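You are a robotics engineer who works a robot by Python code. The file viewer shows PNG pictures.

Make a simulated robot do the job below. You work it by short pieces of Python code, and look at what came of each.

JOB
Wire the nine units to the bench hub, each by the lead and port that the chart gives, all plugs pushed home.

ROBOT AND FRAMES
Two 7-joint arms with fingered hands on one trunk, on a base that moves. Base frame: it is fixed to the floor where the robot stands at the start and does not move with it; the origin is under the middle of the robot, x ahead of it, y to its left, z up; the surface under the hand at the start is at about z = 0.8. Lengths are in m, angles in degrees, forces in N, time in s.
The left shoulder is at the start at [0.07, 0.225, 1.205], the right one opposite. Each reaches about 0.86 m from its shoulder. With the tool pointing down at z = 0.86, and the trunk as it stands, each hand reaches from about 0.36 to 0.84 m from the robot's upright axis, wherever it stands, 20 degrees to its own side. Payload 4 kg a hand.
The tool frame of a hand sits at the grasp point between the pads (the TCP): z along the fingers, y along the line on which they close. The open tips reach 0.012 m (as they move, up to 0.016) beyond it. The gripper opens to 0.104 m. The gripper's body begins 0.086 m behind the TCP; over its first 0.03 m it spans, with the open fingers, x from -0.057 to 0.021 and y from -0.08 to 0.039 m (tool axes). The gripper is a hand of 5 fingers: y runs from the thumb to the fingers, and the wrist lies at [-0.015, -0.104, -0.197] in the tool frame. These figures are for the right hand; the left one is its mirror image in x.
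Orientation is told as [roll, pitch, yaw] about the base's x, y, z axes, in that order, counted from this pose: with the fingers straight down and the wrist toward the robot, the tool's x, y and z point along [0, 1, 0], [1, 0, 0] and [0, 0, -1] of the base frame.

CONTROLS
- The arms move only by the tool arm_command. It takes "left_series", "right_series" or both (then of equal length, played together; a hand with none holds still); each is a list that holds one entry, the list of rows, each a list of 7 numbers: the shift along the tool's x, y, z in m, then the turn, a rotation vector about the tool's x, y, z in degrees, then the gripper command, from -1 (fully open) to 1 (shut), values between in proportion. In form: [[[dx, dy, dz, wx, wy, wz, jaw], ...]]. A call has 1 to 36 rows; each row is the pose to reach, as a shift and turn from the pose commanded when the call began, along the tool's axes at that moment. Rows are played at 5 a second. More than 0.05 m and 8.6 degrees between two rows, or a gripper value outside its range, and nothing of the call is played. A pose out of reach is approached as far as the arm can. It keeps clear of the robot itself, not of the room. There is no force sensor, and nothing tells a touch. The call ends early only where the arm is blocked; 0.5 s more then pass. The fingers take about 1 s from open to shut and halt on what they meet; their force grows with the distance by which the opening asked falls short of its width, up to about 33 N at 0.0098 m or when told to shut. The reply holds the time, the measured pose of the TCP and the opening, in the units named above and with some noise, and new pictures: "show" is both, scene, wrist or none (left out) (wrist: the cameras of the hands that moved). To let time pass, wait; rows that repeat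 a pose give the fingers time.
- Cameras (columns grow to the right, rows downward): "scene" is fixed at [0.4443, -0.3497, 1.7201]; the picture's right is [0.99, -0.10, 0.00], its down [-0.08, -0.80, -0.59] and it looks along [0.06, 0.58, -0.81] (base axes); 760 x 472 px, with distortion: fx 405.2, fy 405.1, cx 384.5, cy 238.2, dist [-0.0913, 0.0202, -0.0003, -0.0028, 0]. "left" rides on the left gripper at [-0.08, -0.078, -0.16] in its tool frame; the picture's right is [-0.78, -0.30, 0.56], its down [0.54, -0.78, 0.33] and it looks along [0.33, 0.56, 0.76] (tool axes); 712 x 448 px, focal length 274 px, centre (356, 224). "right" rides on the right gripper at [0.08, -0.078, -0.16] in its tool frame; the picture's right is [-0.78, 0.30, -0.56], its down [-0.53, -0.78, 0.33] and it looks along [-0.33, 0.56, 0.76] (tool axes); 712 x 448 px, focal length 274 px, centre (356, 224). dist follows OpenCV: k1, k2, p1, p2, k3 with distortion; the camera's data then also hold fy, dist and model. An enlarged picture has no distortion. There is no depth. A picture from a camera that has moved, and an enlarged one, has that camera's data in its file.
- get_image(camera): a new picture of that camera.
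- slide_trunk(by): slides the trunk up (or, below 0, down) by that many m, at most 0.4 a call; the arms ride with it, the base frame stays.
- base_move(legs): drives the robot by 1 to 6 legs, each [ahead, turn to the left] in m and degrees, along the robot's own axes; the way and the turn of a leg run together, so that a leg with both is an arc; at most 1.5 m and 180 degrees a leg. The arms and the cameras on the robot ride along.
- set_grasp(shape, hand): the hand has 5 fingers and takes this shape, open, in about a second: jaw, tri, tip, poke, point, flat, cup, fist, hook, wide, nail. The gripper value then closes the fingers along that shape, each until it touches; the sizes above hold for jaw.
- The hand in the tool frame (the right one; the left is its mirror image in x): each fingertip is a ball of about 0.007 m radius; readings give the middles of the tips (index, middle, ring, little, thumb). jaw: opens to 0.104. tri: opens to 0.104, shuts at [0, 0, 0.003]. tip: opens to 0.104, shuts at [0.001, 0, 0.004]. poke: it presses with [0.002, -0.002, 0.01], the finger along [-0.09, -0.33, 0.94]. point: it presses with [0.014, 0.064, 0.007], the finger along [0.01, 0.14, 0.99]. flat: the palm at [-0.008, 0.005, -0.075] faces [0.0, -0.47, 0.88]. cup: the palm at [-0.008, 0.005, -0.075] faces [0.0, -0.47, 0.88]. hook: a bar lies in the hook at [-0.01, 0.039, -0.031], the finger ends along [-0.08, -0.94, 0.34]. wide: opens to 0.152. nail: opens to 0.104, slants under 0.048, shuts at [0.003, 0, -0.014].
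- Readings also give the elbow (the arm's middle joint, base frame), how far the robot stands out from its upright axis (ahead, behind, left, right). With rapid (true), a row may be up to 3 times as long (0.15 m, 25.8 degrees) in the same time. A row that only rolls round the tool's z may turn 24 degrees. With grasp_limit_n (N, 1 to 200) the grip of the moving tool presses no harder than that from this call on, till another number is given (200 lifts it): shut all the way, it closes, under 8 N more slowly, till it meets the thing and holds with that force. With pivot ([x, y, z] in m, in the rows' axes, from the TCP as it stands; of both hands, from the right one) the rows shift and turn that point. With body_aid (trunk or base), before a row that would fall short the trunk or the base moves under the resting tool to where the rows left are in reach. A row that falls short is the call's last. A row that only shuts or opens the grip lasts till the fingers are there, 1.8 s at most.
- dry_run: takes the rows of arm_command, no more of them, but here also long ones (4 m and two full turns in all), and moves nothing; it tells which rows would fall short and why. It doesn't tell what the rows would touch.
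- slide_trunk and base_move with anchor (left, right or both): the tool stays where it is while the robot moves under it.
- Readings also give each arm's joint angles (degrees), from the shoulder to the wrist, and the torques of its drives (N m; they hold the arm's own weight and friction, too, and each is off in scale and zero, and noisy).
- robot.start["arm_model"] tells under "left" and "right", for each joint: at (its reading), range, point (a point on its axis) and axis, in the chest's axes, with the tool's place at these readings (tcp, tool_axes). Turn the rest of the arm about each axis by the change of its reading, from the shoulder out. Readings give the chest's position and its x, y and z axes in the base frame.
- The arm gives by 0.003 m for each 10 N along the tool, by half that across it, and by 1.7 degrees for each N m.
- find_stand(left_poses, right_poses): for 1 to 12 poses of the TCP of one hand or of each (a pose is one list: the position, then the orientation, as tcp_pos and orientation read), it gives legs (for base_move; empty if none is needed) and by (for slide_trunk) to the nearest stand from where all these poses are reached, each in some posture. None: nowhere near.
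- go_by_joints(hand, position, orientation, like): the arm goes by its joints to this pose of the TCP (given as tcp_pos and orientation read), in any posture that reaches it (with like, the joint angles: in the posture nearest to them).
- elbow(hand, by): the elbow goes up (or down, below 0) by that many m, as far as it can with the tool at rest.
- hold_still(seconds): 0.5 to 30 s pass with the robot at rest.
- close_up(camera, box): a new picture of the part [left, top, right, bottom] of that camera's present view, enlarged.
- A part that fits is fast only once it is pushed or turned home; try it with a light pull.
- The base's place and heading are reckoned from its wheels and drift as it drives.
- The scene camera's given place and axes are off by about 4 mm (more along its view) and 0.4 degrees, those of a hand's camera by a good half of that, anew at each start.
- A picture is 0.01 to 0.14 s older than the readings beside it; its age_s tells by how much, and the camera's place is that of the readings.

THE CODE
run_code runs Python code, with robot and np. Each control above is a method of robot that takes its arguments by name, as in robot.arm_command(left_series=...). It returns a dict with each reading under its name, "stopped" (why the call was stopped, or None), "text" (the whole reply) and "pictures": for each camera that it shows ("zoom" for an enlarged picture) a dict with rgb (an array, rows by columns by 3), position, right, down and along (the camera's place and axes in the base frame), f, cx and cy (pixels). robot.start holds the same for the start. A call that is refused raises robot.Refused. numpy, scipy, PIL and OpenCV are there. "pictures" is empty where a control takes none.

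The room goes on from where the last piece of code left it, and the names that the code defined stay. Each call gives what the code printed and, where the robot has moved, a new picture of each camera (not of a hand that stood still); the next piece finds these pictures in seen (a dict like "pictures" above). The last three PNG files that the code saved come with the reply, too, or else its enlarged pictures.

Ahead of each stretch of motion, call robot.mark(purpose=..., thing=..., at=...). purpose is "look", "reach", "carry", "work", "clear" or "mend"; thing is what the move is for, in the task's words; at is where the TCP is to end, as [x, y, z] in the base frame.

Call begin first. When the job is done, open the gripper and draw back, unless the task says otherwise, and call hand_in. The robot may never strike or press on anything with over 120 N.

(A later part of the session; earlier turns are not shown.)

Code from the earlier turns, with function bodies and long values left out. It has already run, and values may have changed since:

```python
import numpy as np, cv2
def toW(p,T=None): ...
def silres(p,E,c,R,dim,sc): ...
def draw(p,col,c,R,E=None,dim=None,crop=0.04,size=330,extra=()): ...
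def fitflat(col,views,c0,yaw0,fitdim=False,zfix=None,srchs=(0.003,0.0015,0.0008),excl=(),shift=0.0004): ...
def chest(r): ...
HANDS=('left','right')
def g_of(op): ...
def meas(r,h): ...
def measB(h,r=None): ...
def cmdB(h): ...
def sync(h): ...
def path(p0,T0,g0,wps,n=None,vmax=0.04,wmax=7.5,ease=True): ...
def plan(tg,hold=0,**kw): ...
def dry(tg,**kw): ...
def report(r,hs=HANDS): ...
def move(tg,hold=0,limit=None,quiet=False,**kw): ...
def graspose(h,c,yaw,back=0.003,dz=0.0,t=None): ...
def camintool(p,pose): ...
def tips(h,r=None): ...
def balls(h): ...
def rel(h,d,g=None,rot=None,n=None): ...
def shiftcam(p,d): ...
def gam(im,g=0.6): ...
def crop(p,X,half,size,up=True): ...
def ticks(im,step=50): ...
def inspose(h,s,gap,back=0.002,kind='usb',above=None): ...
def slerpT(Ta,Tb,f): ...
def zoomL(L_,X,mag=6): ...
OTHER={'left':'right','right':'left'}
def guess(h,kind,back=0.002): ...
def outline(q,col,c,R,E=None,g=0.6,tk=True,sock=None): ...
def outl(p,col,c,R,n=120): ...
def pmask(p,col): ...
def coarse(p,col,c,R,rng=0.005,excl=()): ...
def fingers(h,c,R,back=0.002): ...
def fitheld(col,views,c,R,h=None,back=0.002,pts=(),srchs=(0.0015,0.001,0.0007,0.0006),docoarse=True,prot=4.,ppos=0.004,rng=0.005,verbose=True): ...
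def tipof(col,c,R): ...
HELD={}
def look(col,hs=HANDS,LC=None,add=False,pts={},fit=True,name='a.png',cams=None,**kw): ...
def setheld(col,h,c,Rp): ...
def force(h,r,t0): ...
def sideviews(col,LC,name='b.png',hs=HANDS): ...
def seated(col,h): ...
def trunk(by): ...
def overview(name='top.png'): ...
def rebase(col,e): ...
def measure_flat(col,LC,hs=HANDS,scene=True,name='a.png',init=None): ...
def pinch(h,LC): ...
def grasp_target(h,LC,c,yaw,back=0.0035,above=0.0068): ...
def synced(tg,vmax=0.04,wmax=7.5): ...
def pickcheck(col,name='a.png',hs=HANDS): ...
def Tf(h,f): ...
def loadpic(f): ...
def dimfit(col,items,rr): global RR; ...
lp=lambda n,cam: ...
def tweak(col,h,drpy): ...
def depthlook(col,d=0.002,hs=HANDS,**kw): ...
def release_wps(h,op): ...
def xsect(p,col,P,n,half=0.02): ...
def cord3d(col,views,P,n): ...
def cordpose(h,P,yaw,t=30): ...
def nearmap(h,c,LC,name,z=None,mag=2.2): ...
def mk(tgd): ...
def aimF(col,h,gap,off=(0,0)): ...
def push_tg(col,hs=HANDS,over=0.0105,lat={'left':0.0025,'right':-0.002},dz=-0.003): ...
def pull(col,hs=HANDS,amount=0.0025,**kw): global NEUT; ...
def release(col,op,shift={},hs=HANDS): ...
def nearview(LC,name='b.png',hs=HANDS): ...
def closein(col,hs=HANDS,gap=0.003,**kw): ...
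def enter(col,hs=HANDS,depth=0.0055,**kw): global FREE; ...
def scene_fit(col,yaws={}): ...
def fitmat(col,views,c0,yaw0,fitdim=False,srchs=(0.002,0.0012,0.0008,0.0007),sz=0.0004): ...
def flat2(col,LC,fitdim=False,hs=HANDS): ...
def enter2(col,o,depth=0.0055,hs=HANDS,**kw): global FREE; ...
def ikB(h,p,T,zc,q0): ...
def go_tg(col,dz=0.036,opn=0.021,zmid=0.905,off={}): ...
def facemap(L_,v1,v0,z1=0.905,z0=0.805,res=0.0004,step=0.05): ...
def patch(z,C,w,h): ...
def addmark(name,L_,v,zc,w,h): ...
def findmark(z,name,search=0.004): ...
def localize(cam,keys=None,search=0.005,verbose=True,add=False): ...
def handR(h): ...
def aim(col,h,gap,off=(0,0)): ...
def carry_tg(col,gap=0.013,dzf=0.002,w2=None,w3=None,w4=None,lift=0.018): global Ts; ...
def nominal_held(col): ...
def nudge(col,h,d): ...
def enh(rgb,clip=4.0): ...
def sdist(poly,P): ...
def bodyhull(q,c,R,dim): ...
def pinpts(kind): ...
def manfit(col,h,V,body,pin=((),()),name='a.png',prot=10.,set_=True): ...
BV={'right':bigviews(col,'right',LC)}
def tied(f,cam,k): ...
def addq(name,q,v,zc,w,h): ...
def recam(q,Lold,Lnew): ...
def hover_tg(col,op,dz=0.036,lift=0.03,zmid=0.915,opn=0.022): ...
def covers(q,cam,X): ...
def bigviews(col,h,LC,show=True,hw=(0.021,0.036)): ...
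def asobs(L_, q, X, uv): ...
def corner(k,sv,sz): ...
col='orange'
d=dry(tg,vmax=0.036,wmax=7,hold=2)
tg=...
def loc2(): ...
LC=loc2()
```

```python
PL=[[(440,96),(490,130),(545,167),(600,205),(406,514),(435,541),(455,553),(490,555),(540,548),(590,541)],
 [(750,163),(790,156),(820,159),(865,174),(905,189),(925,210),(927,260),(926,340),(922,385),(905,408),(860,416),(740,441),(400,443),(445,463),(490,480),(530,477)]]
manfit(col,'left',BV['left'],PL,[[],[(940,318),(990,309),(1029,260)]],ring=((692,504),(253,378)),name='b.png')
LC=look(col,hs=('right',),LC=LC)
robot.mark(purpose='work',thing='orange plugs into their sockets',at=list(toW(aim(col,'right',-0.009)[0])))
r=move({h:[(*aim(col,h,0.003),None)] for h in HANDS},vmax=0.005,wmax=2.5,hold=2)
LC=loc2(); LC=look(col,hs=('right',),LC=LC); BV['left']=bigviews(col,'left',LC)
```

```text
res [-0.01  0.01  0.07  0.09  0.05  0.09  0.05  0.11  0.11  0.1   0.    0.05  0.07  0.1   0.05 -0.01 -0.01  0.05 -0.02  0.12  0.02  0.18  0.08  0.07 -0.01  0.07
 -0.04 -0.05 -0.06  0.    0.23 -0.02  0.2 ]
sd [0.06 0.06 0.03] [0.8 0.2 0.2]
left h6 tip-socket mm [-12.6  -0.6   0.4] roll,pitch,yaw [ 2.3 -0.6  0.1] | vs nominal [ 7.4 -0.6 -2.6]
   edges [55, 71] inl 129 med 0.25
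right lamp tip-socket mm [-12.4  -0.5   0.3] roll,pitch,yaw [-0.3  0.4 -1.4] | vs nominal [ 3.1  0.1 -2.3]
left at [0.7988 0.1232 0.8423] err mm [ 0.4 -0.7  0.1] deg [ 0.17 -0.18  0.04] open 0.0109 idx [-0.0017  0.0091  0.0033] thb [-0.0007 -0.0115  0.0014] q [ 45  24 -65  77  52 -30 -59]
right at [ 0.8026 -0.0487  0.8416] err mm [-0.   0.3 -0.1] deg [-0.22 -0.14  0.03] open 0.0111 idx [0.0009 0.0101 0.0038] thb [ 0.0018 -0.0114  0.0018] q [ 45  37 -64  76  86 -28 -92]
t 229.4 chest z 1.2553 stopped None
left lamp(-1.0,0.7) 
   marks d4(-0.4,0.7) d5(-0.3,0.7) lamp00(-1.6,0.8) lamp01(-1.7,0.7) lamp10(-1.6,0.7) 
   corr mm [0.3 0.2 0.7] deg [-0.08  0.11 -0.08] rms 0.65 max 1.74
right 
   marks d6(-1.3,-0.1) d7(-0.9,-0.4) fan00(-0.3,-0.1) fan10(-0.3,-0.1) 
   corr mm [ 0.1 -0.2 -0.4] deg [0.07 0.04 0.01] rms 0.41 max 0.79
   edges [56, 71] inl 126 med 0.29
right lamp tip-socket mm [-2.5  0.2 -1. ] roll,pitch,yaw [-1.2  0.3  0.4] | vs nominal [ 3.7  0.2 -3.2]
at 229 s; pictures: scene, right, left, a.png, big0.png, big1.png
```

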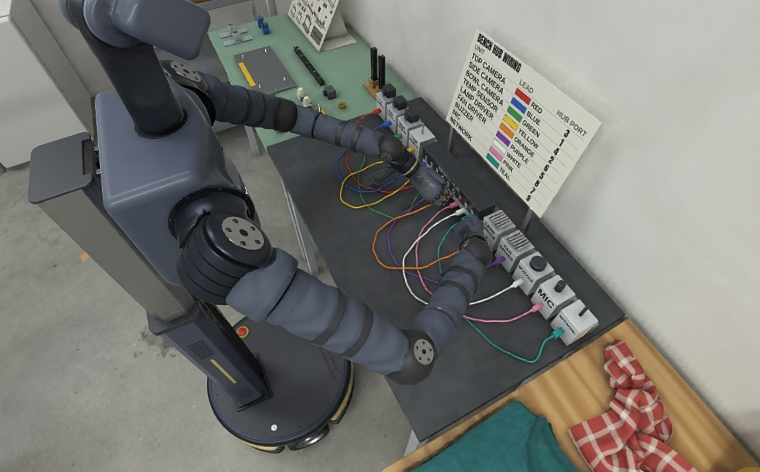

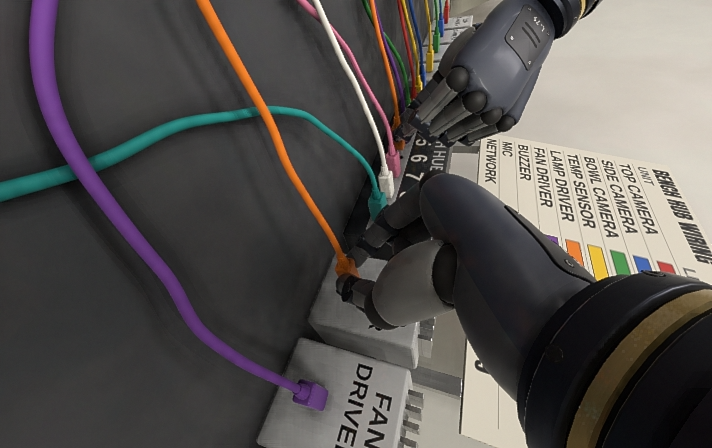

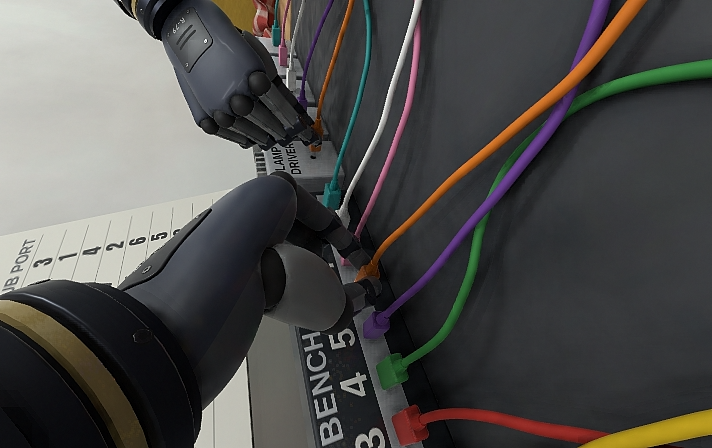

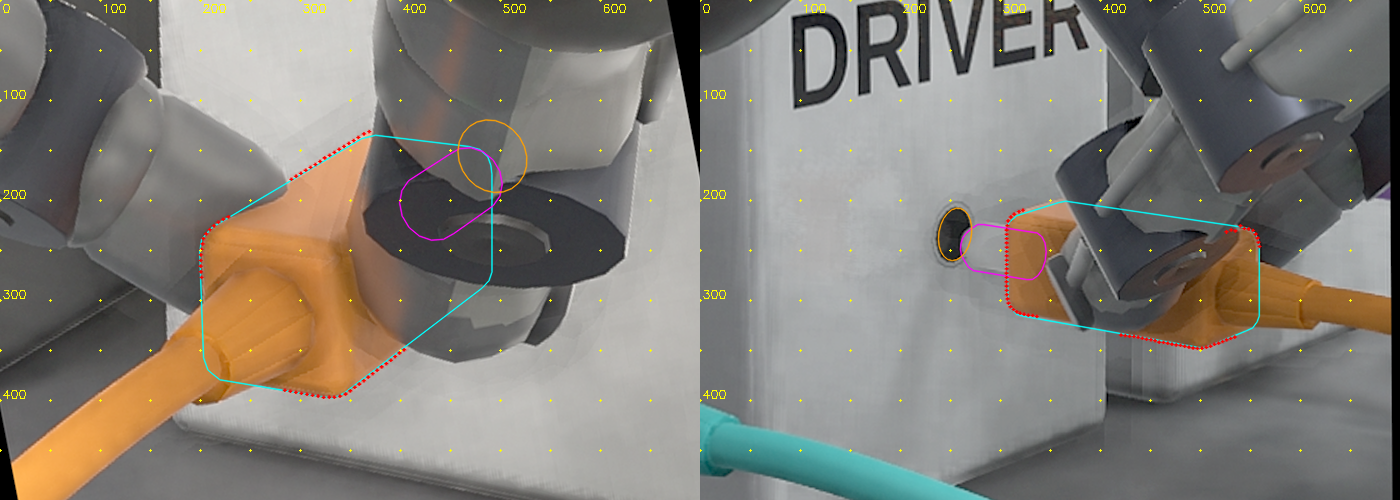

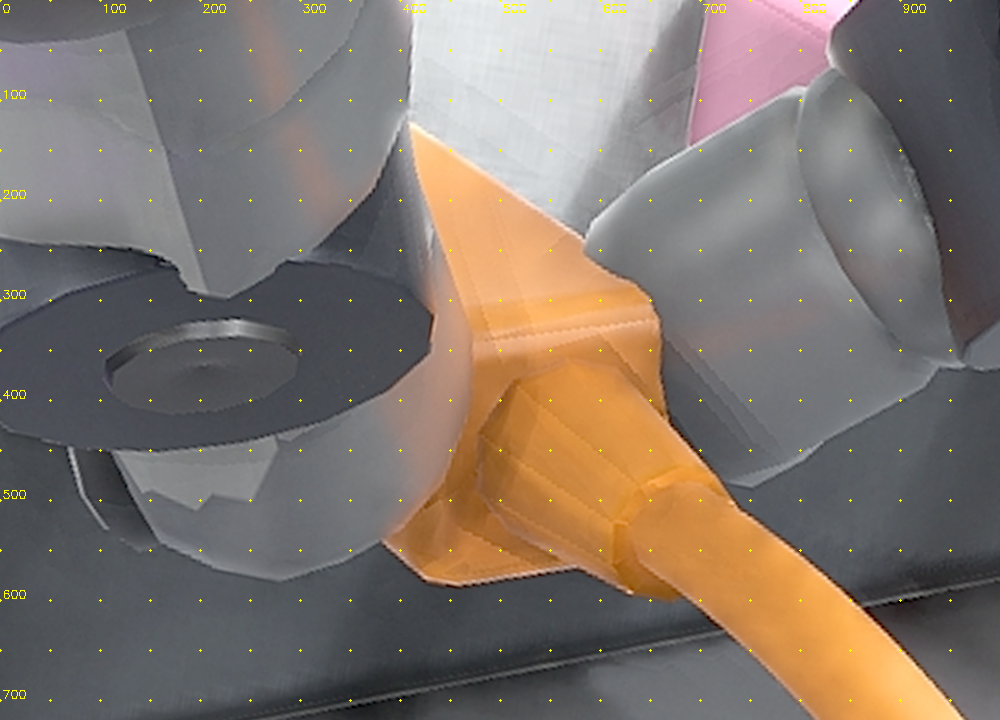

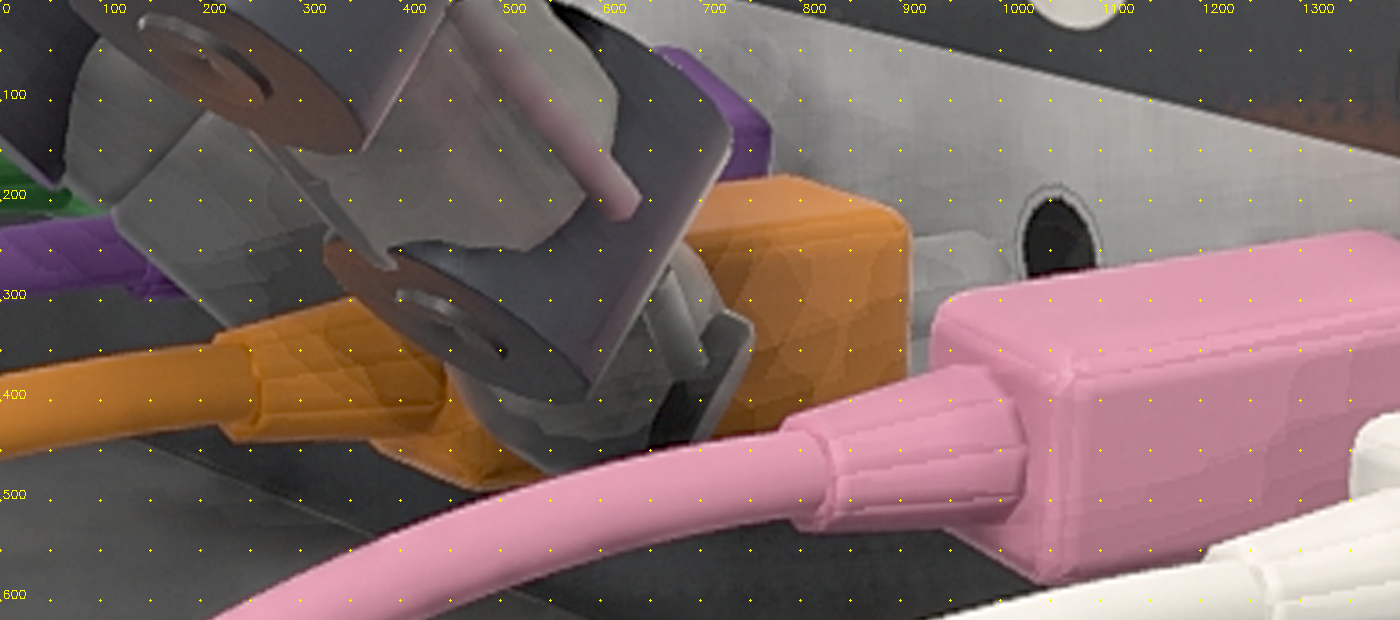

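```python
LC0=LC; LC={h:localize(h,keys=['net'],search=0.006) for h in HANDS}
h='left'; BV[h]=[recam(BV[h][0],LC0[h],LC[h]),recam(BV[h][1],LC0[OTHER[h]],LC[OTHER[h]])]
PL=[[(415,124),(470,159),(525,196),(580,233),(387,544),(415,570),(436,583),(470,585),(520,577),(572,569)],
 [(730,182),(775,175),(800,177),(845,192),(890,207),(909,228),(910,280),(909,360),(380,451),(425,471),(470,488)]]
manfit(col,'left',BV['left'],PL,[[],[(930,237),(970,231)]],ring=((672,532),(237,388)),name='b.png')
LC=look(col,hs=('right',),LC=LC)
```

```text
left 
   marks d4(-0.4,0.7) d5(-0.3,0.7) lamp00(-1.6,0.8) lamp01(-1.7,0.7) lamp10(-1.6,0.7) 
   corr mm [0.4 0.1 0.8] deg [-0.1   0.07 -0.06] rms 0.36 max 0.81
right 
   marks d6(-1.3,-0.1) d7(-0.9,-0.4) fan00(-0.3,-0.1) fan10(-0.3,-0.1) 
   corr mm [ 0.1 -0.2 -0.4] deg [0.07 0.04 0.01] rms 0.41 max 0.79
res [-0.04  0.05  0.07  0.09  0.05  0.1   0.09  0.18  0.2   0.22  0.07  0.12  0.11  0.05  0.02 -0.01 -0.03  0.   -0.09 -0.02 -0.06 -0.17 -0.12 -0.01  0.04 -0.05
  0.03]
sd [0.06 0.07 0.04] [1.  0.1 0.2]
left h6 tip-socket mm [-3.1  1.3 -0.8] roll,pitch,yaw [1.2 0.  0.5] | vs nominal [ 7.2  0.5 -3.5]
   edges [55, 68] inl 125 med 0.23
right lamp tip-socket mm [-2.4  0.1 -0.9] roll,pitch,yaw [-1.1 -0.   0.1] | vs nominal [ 3.8  0.2 -3.2]
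at 229 s; pictures: b.png, a.png
```

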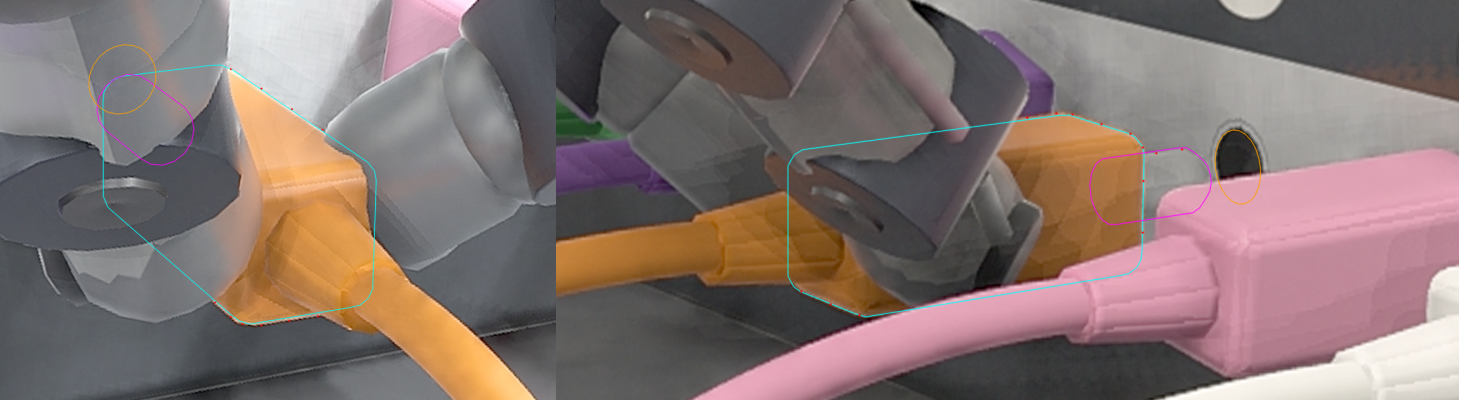

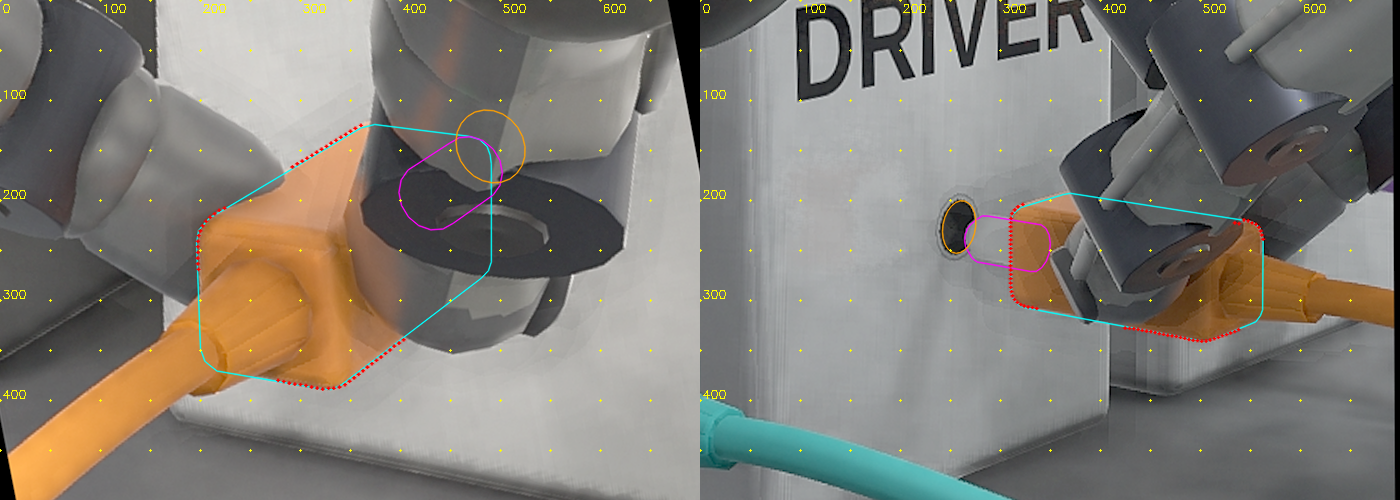

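```python
FREE={h:HELD[col,h] for h in HANDS}
o={'left':(0.0,0.0),'right':(-0.0002,0.0)}
r=move({h:[(*aimF(col,h,0.0013,o[h]),None,1.3),(*aimF(col,h,-0.0058,o[h]),None)] for h in HANDS},vmax=0.0025,hold=1)
LC={h:localize(h,keys=['net'],search=0.006,verbose=False) for h in HANDS}
LC=depthlook(col,0.006,LC=LC)
```

```text
left at [0.8056 0.1234 0.8434] err mm [-1.8  0.6  0.4] deg [ 0.17 -0.26  0.04] open 0.0114 idx [-0.0017  0.0091  0.0033] thb [-0.0023 -0.0112  0.0028] q [ 46  23 -66  75  55 -30 -62]
right at [ 0.8083 -0.049   0.8423] err mm [-2.5  0.2 -0.4] deg [-0.22 -0.07  0.11] open 0.0116 idx [0.0009 0.0101 0.0038] thb [ 0.0008 -0.0105  0.0018] q [ 46  36 -64  74  87 -29 -94]
t 230.9 chest z 1.2557 stopped None
   edges [48, 37] inl 79 med 0.53
left h6 tip-socket mm [ 1.3 -2.1 -1.2] roll,pitch,yaw [-1.3  3.9 -3.4] | vs nominal [ 2.8 -0.3 -3.1]
   edges [55, 65] inl 124 med 0.3
right lamp tip-socket mm [ 2.4 -0.  -0.2] roll,pitch,yaw [-3.7  1.4  0.5] | vs nominal [ 0.3  0.2 -2.9]
at 231 s; pictures: scene, right, left, a.png
```

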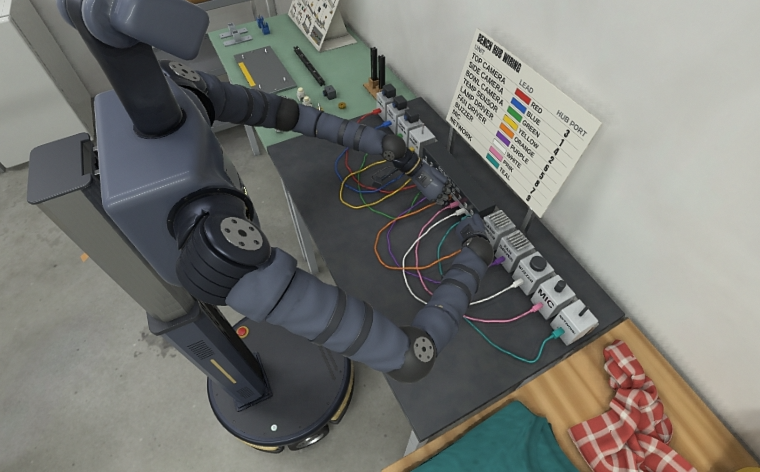

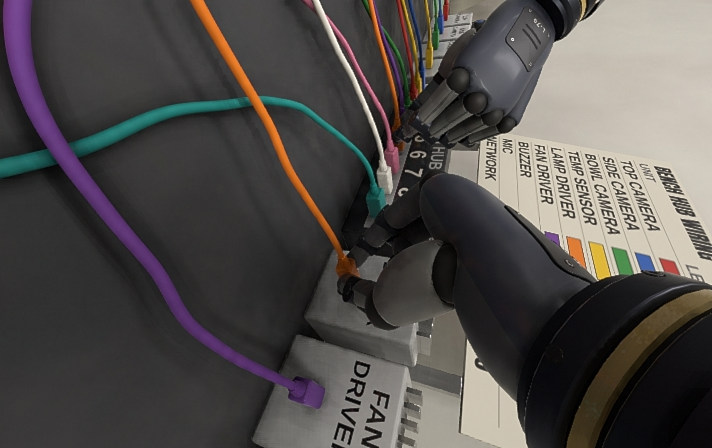

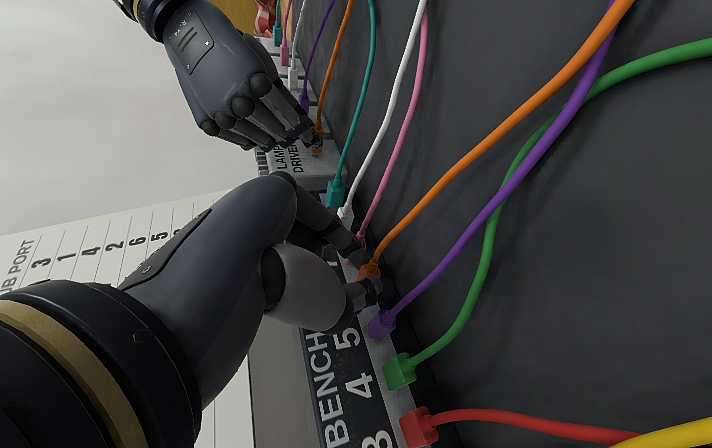

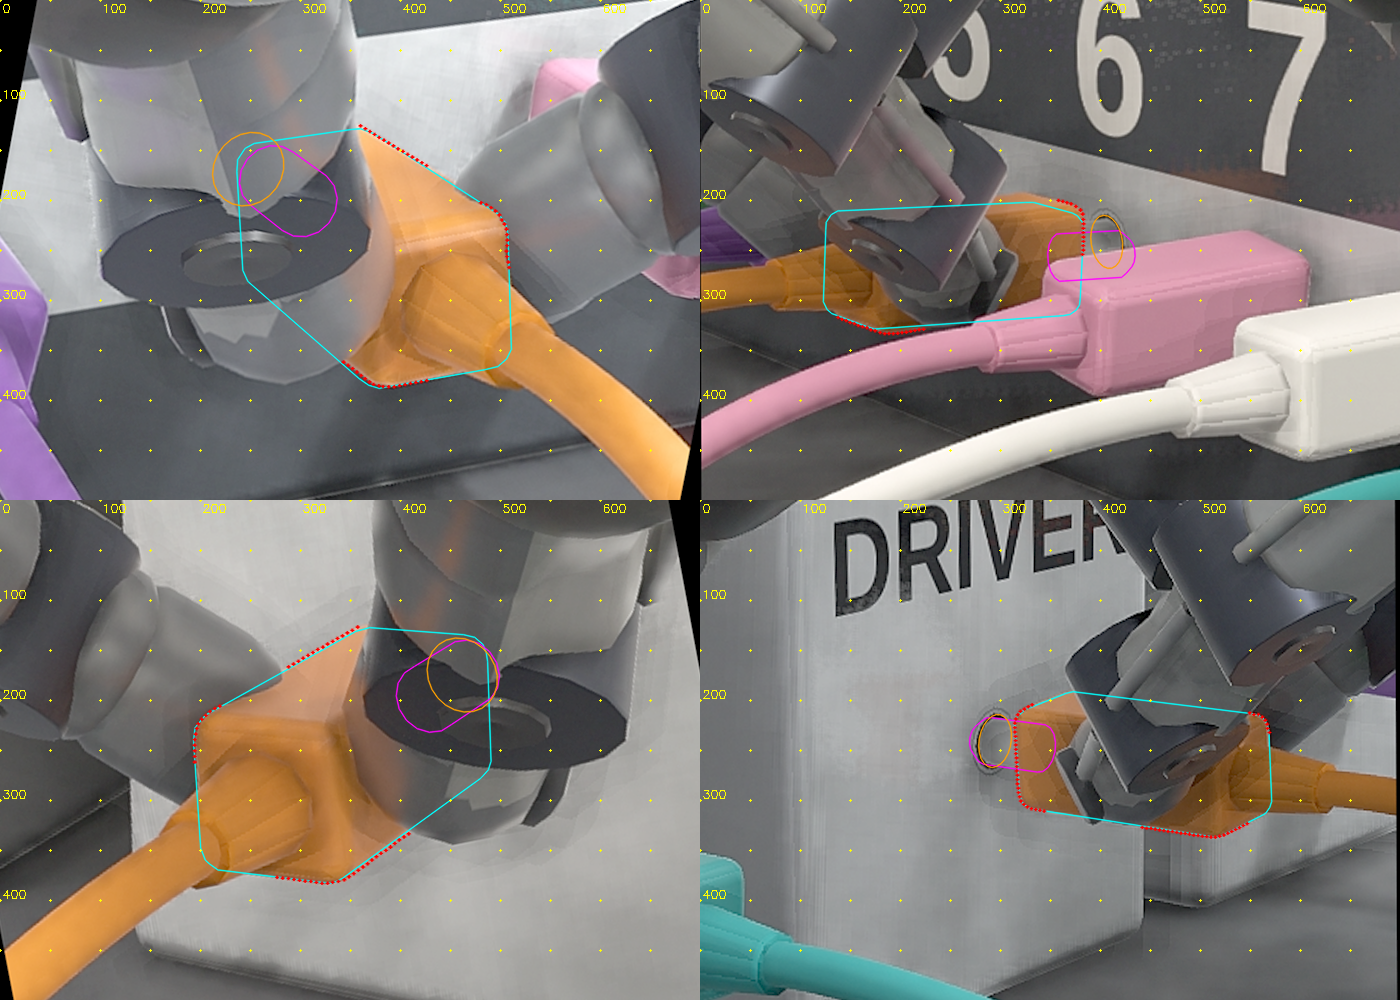

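```python
BV['left']=bigviews(col,'left',LC)
```

```text
at 231 s; pictures: big0.png, big1.png
```

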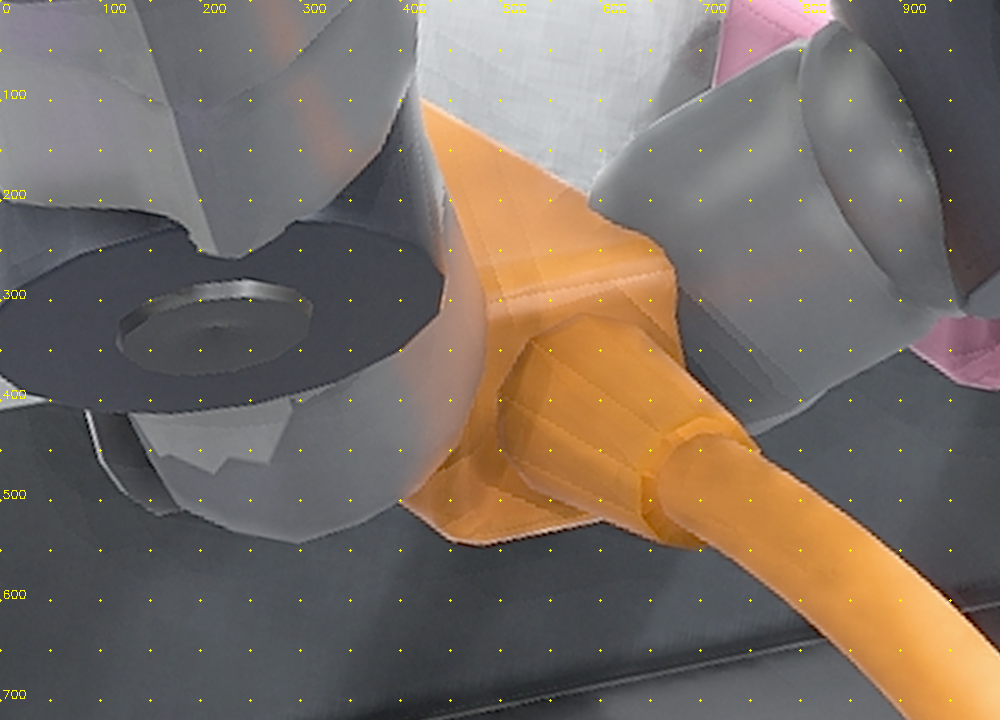

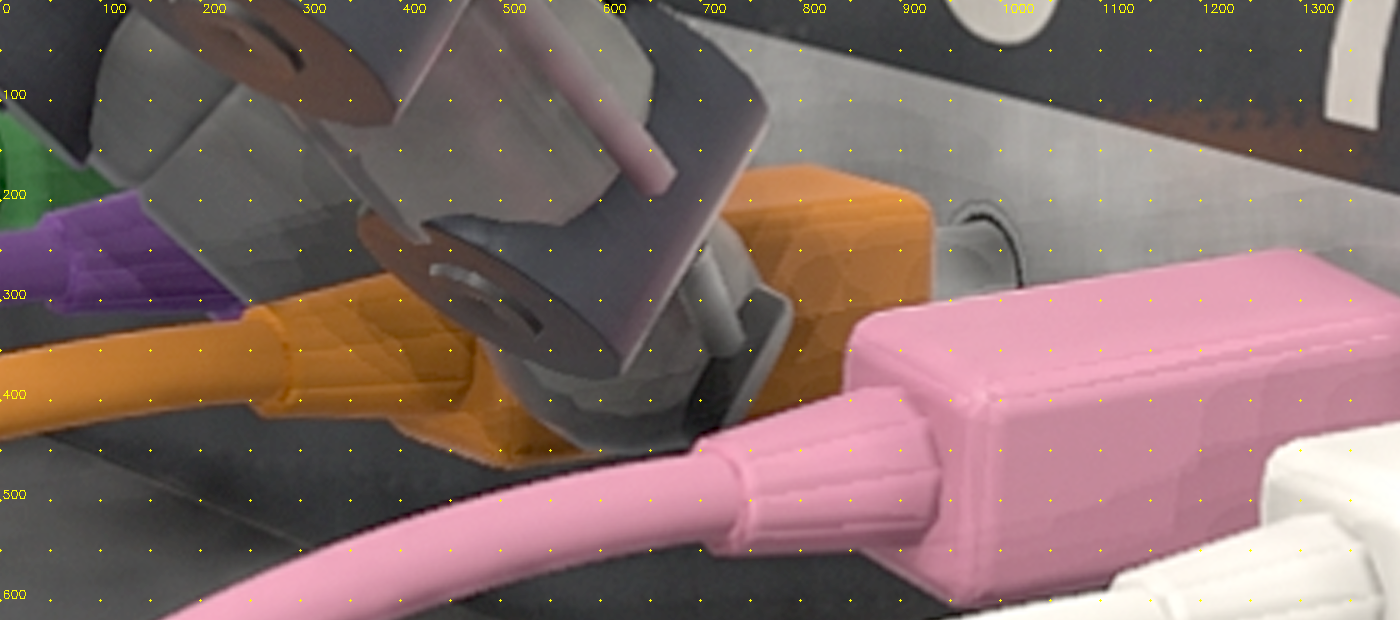

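```python
tg=push_tg(col,over=0.0095,lat={'left':0.0025,'right':-0.002})
print({h:(cmdB(h)[0].round(4)) for h in ('left','right')})
for h in tg: print(h,[np.round(x[0],4) for x in tg[h]])
robot.mark(purpose='work',thing='orange lead plugs into hub port 6 and lamp',at=[float(x) for x in toW(tg['right'][-1][0])])
r=move(tg,vmax=0.0025,hold=1)
print(r['stopped'])
for h in ('left','right'): print(h,cmdB(h)[0].round(4),measB(h)[0].round(4))
LC=depthlook(col,0.0,fit=False); sideviews(col,LC)
```

```text
{'left': array([0.8074, 0.1228, 0.843 ]), 'right': array([ 0.8108, -0.0492,  0.8427])}
left [array([0.8201, 0.1253, 0.84  ])]
right [array([ 0.8235, -0.051 ,  0.8397])]
left at [0.8134 0.1238 0.8424] err mm [-6.7 -1.5  2.4] deg [-0.03 -0.06 -0.26] open 0.0114 idx [-0.0013  0.0093  0.0035] thb [-0.0023 -0.0112  0.0028] q [ 48  22 -67  71  60 -29 -65]
right at [ 0.8168 -0.0488  0.8408] err mm [-6.7  2.2  1.1] deg [-0.13  0.04  0.31] open 0.0117 idx [0.0009 0.0101 0.0038] thb [ 0.0008 -0.0105  0.0018] q [ 46  35 -63  71  90 -30 -98]
t 232.6 chest z 1.254 stopped None
None
left [0.8201 0.1253 0.84  ] [0.8134 0.1238 0.8424]
right [ 0.8235 -0.051   0.8397] [ 0.8168 -0.0488  0.8408]
left 
   marks d4(-1.9,1.4) lamp00(-1.3,1.5) lamp10(-1.4,1.6) 
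   corr mm [ 1.5  0.7 -1.2] deg [-0.06  0.11 -0.01] rms 0.21 max 0.31
right 
   marks d6(0.4,-1.2) d7(0.4,-1.2) fan00(0.3,-1.0) fan10(0.3,-1.0) bowl10(1.9,-1.8) 
   corr mm [ 0.6  0.1 -0.4] deg [-0.06  0.09  0.03] rms 0.35 max 0.53
at 233 s; pictures: scene, right, left, a.png, b.png
```

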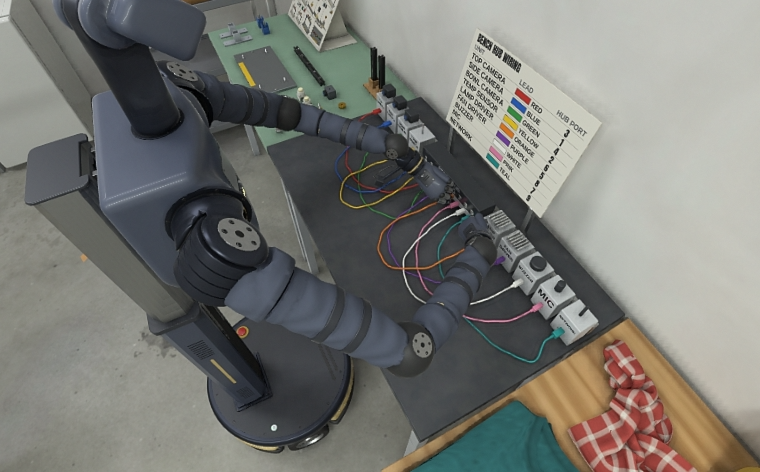

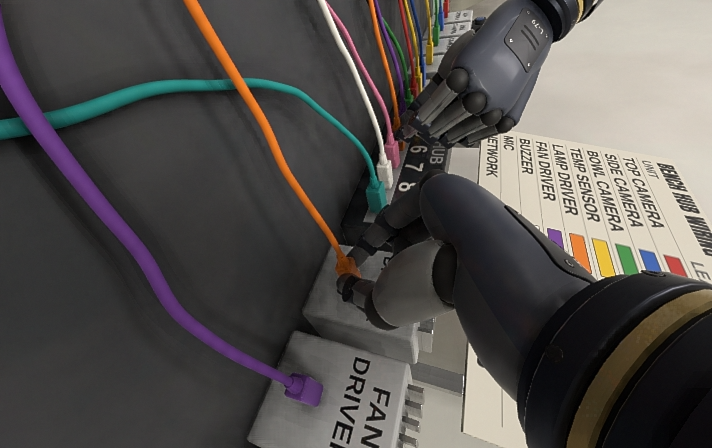

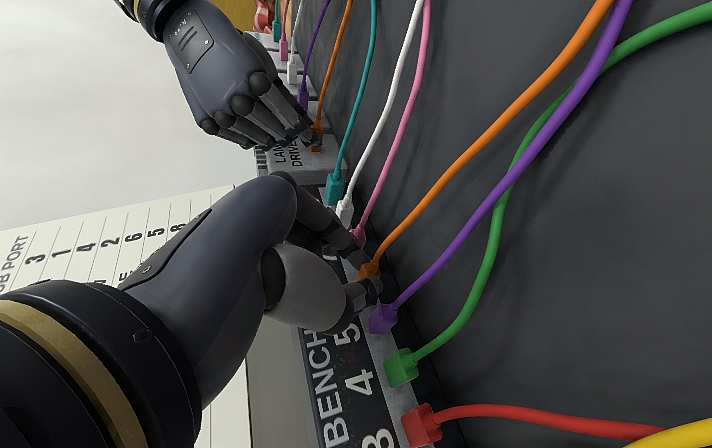

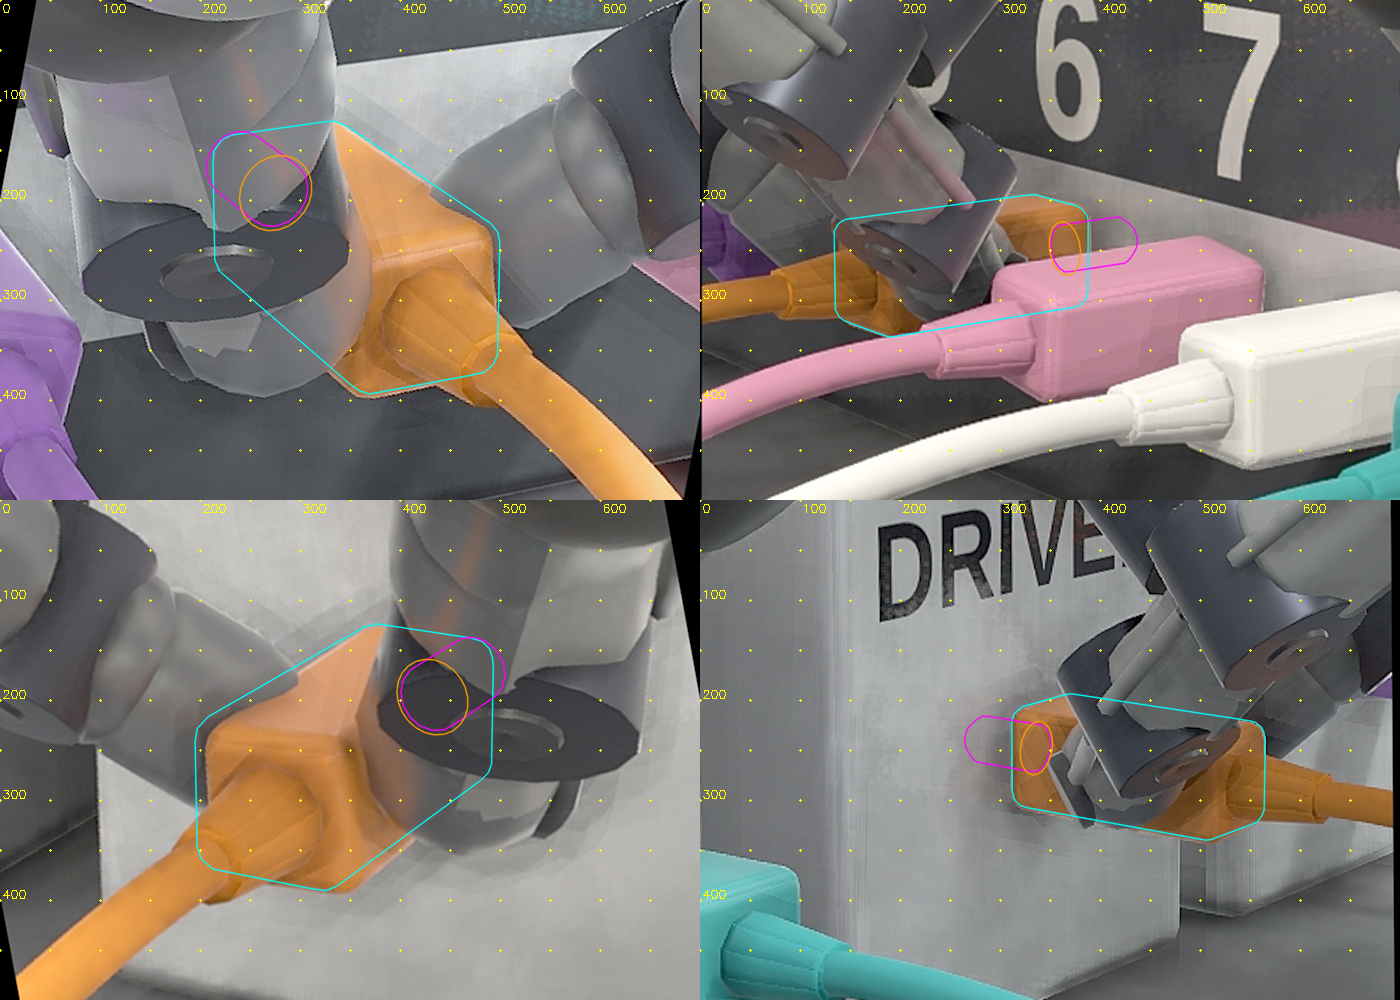

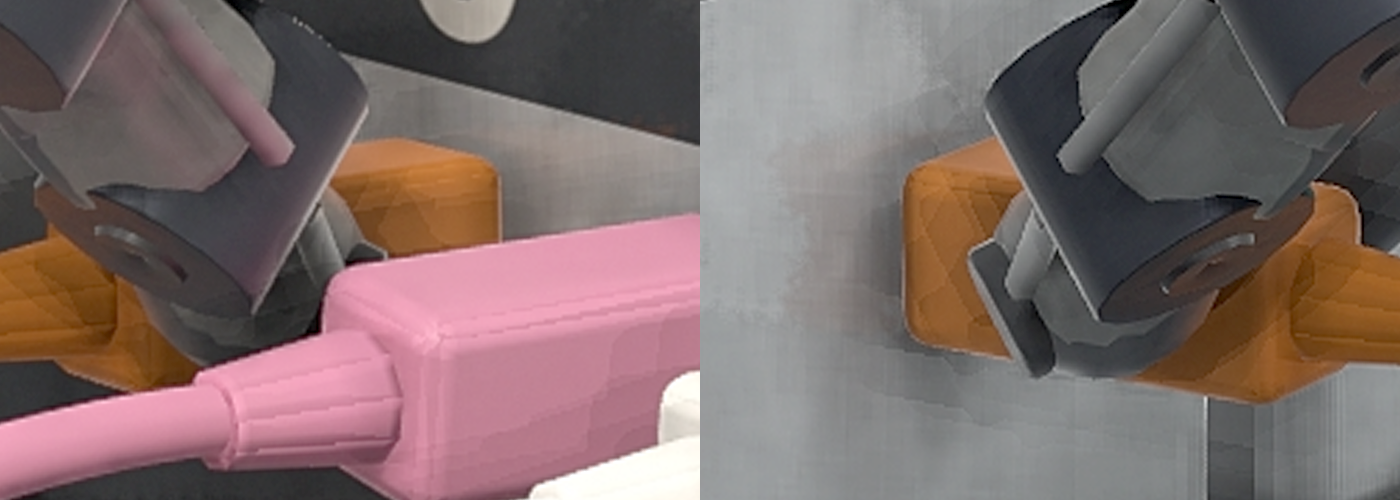

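```python
import inspect
LC=pull(col,fit=False,amount=0.0022)
```

```text
left at [0.8116 0.1229 0.8428] err mm [ 2.5 -0.3 -0.5] deg [-0.13 -0.16  0.14] open 0.011 idx [-0.0013  0.0093  0.0035] thb [-0.0001 -0.0128  0.0013] q [ 47  23 -66  74  56 -30 -62]
right at [ 0.8146 -0.0496  0.842 ] err mm [ 2.1 -0.6 -0.5] deg [-0.12 -0.06  0.01] open 0.0116 idx [0.0009 0.0101 0.0038] thb [-0.0002 -0.0094  0.0013] q [ 46  36 -63  73  88 -29 -94]
t 233.9 chest z 1.2548 stopped None
left 
   marks d4(-0.9,0.2) d5(-0.7,0.1) lamp00(-0.8,-0.1) lamp10(-0.8,0.0) 
   corr mm [ 0.3  0.3 -0.6] deg [-0.06  0.01 -0.04] rms 0.4 max 0.68
right 
   marks d6(-2.1,0.9) d7(-1.9,0.8) fan00(-1.1,1.1) fan10(-1.1,1.1) bowl10(-3.9,0.1) 
   corr mm [-0.5 -1.   0.4] deg [ 0.09 -0.    0.11] rms 0.32 max 0.72
at 234 s; pictures: scene, a.png, b.png
```

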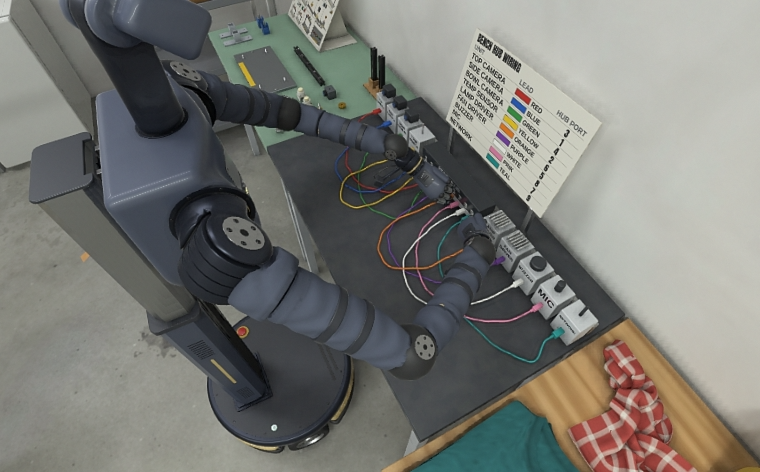

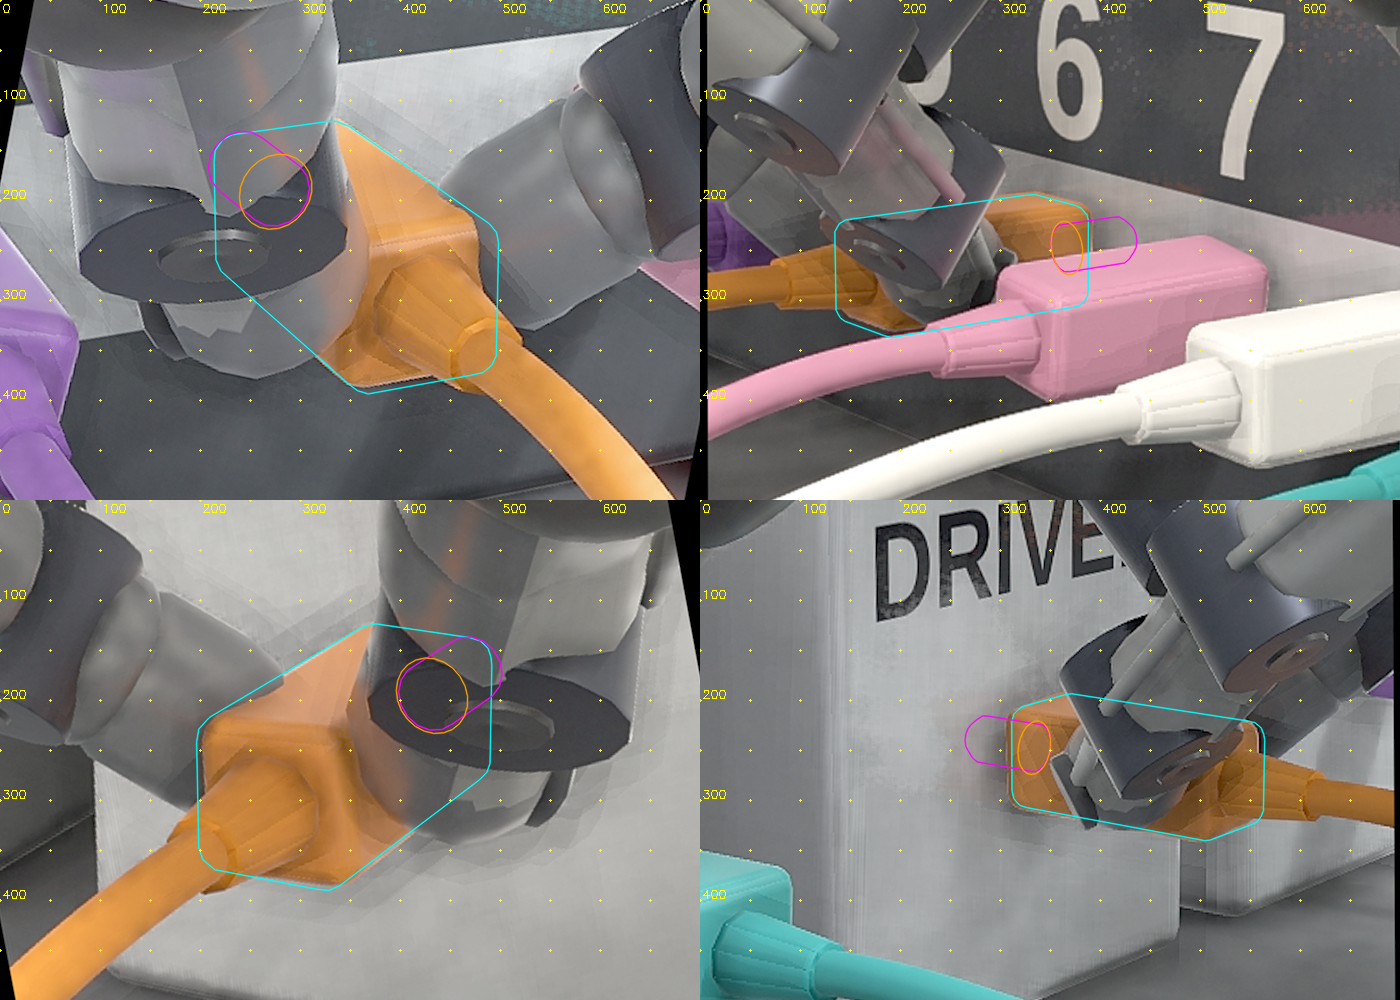

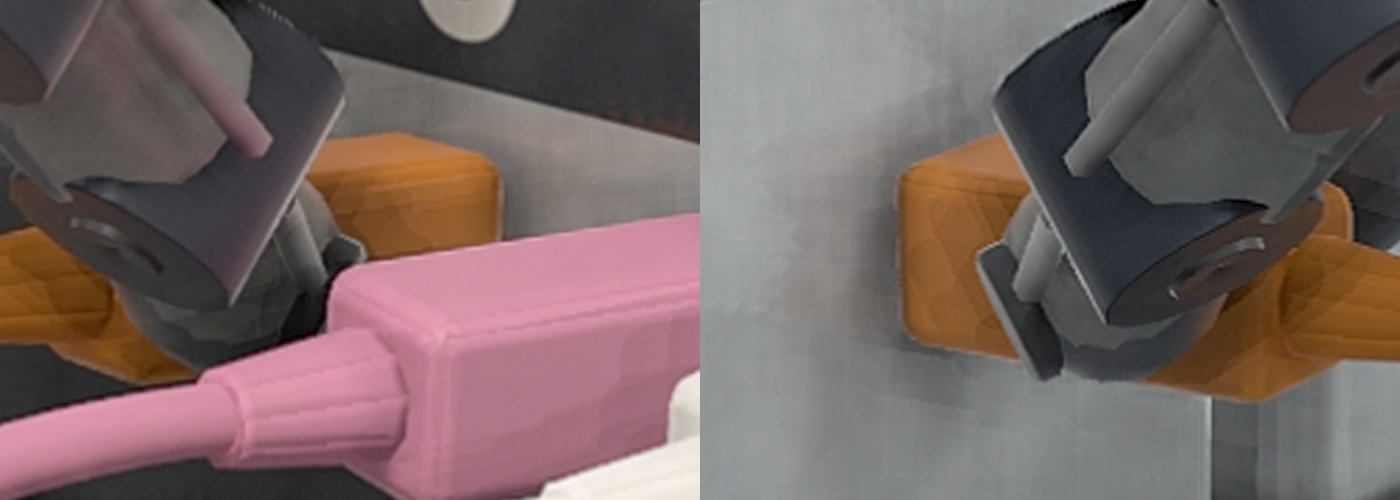

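```python
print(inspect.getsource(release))
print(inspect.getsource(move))
release(col,{'left':0.0165,'right':0.022})
```

```text
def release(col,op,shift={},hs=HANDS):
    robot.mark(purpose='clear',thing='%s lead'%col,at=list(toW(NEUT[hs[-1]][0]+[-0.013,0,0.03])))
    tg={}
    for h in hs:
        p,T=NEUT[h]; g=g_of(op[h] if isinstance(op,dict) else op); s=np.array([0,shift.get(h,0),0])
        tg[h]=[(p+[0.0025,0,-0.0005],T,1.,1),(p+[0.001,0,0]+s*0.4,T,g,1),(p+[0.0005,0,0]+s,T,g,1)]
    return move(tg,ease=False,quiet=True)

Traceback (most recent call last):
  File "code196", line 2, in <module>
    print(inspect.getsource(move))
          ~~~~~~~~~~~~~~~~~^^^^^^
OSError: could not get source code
at 234 s; pictures: none, as the robot has not moved
```

```python
r=release(col,{'left':0.0165,'right':0.022})
print(r['text'][:1500])
for h in ('left','right'): print(h,cmdB(h)[0].round(4),measB(h)[0].round(4))
LC=depthlook(col,0.0,fit=False); sideviews(col,LC)
```

```text
clock: 235.0
left_tcp_pos: [0.7139, 0.4182, 0.8383]
left_orientation: [41.6, 0.0, -68.9]
left_opening: 0.0162
left_shape: tip
left_fingertips: [[-0.0004, 0.012, 0.0025], [0.0078, -0.0017, -0.0598], [0.025, -0.0045, -0.0649], [0.0367, -0.0043, -0.0702], [-0.0019, -0.0147, 0.0019]]
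left_joint angles: [47.0, 22.3, -66.3, 72.9, 56.9, -29.4, -62.9]
left_joint torques: [17.55, -0.68, 6.24, 4.02, 0.11, 1.11, 0.03]
left_elbow: [0.2773, 0.5835, 1.0494]
right_tcp_pos: [0.7802, 0.26, 0.8362]
right_orientation: [-42.4, 0.2, 113.0]
right_opening: 0.0208
right_shape: tip
right_fingertips: [[0.0016, 0.0156, 0.0027], [-0.0087, -0.0021, -0.0585], [-0.0248, -0.0045, -0.0649], [-0.0367, -0.0051, -0.0705], [-0.0009, -0.0146, 0.0022]]
right_joint angles: [45.9, 35.2, -63.2, 72.5, 88.0, -29.4, -95.3]
right_joint torques: [21.32, 5.66, 8.85, 2.89, 0.5, 1.08, -0.03]
right_elbow: [0.5141, -0.1116, 1.066]
left joints allow a turn about the tool's z of: [180.0, -60.0]
right joints allow a turn about the tool's z of: [80.0, -200.0]
trunk travel left (down, up): [-0.75, 0.19]
robot x, y, heading: [0.1141, 0.1639, 20.7]
stands out: [0.675, 0.27, 0.413, 0.479]
chest position: [0.1115, 0.1649, 1.255]
chest axes: [[0.9356, 0.3531, -0.0002], [-0.3531, 0.9356, 0.0], [0.0002, 0.0, 1.0]]
left [0.8118 0.1232 0.8428] [0.8119 0.1222 0.8423]
right [ 0.8153 -0.049   0.842 ] [ 0.8155 -0.0493  0.8403]
left 
   marks d4(-0.3,0.0) lamp00(-0.3,0.1) lamp10(-0.4,0.2) 
   corr mm [ 0.1  0.2 -0.1] deg [-0.02  0.02  0.03] rms 0.16 max 0.29
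right 
   marks d6(-2.2,0.2) d7(-1.9,0.2) fan00(-0.7,-0.1) fan10(-0.8,-0.0) bowl10(-4.8,0.1) 
   corr mm [ 0.2 -0.8 -0.3] deg [ 0.06  0.01 -0.02] rms 0.34 max 0.56
at 235 s; pictures: scene, right, left, a.png, b.png
```

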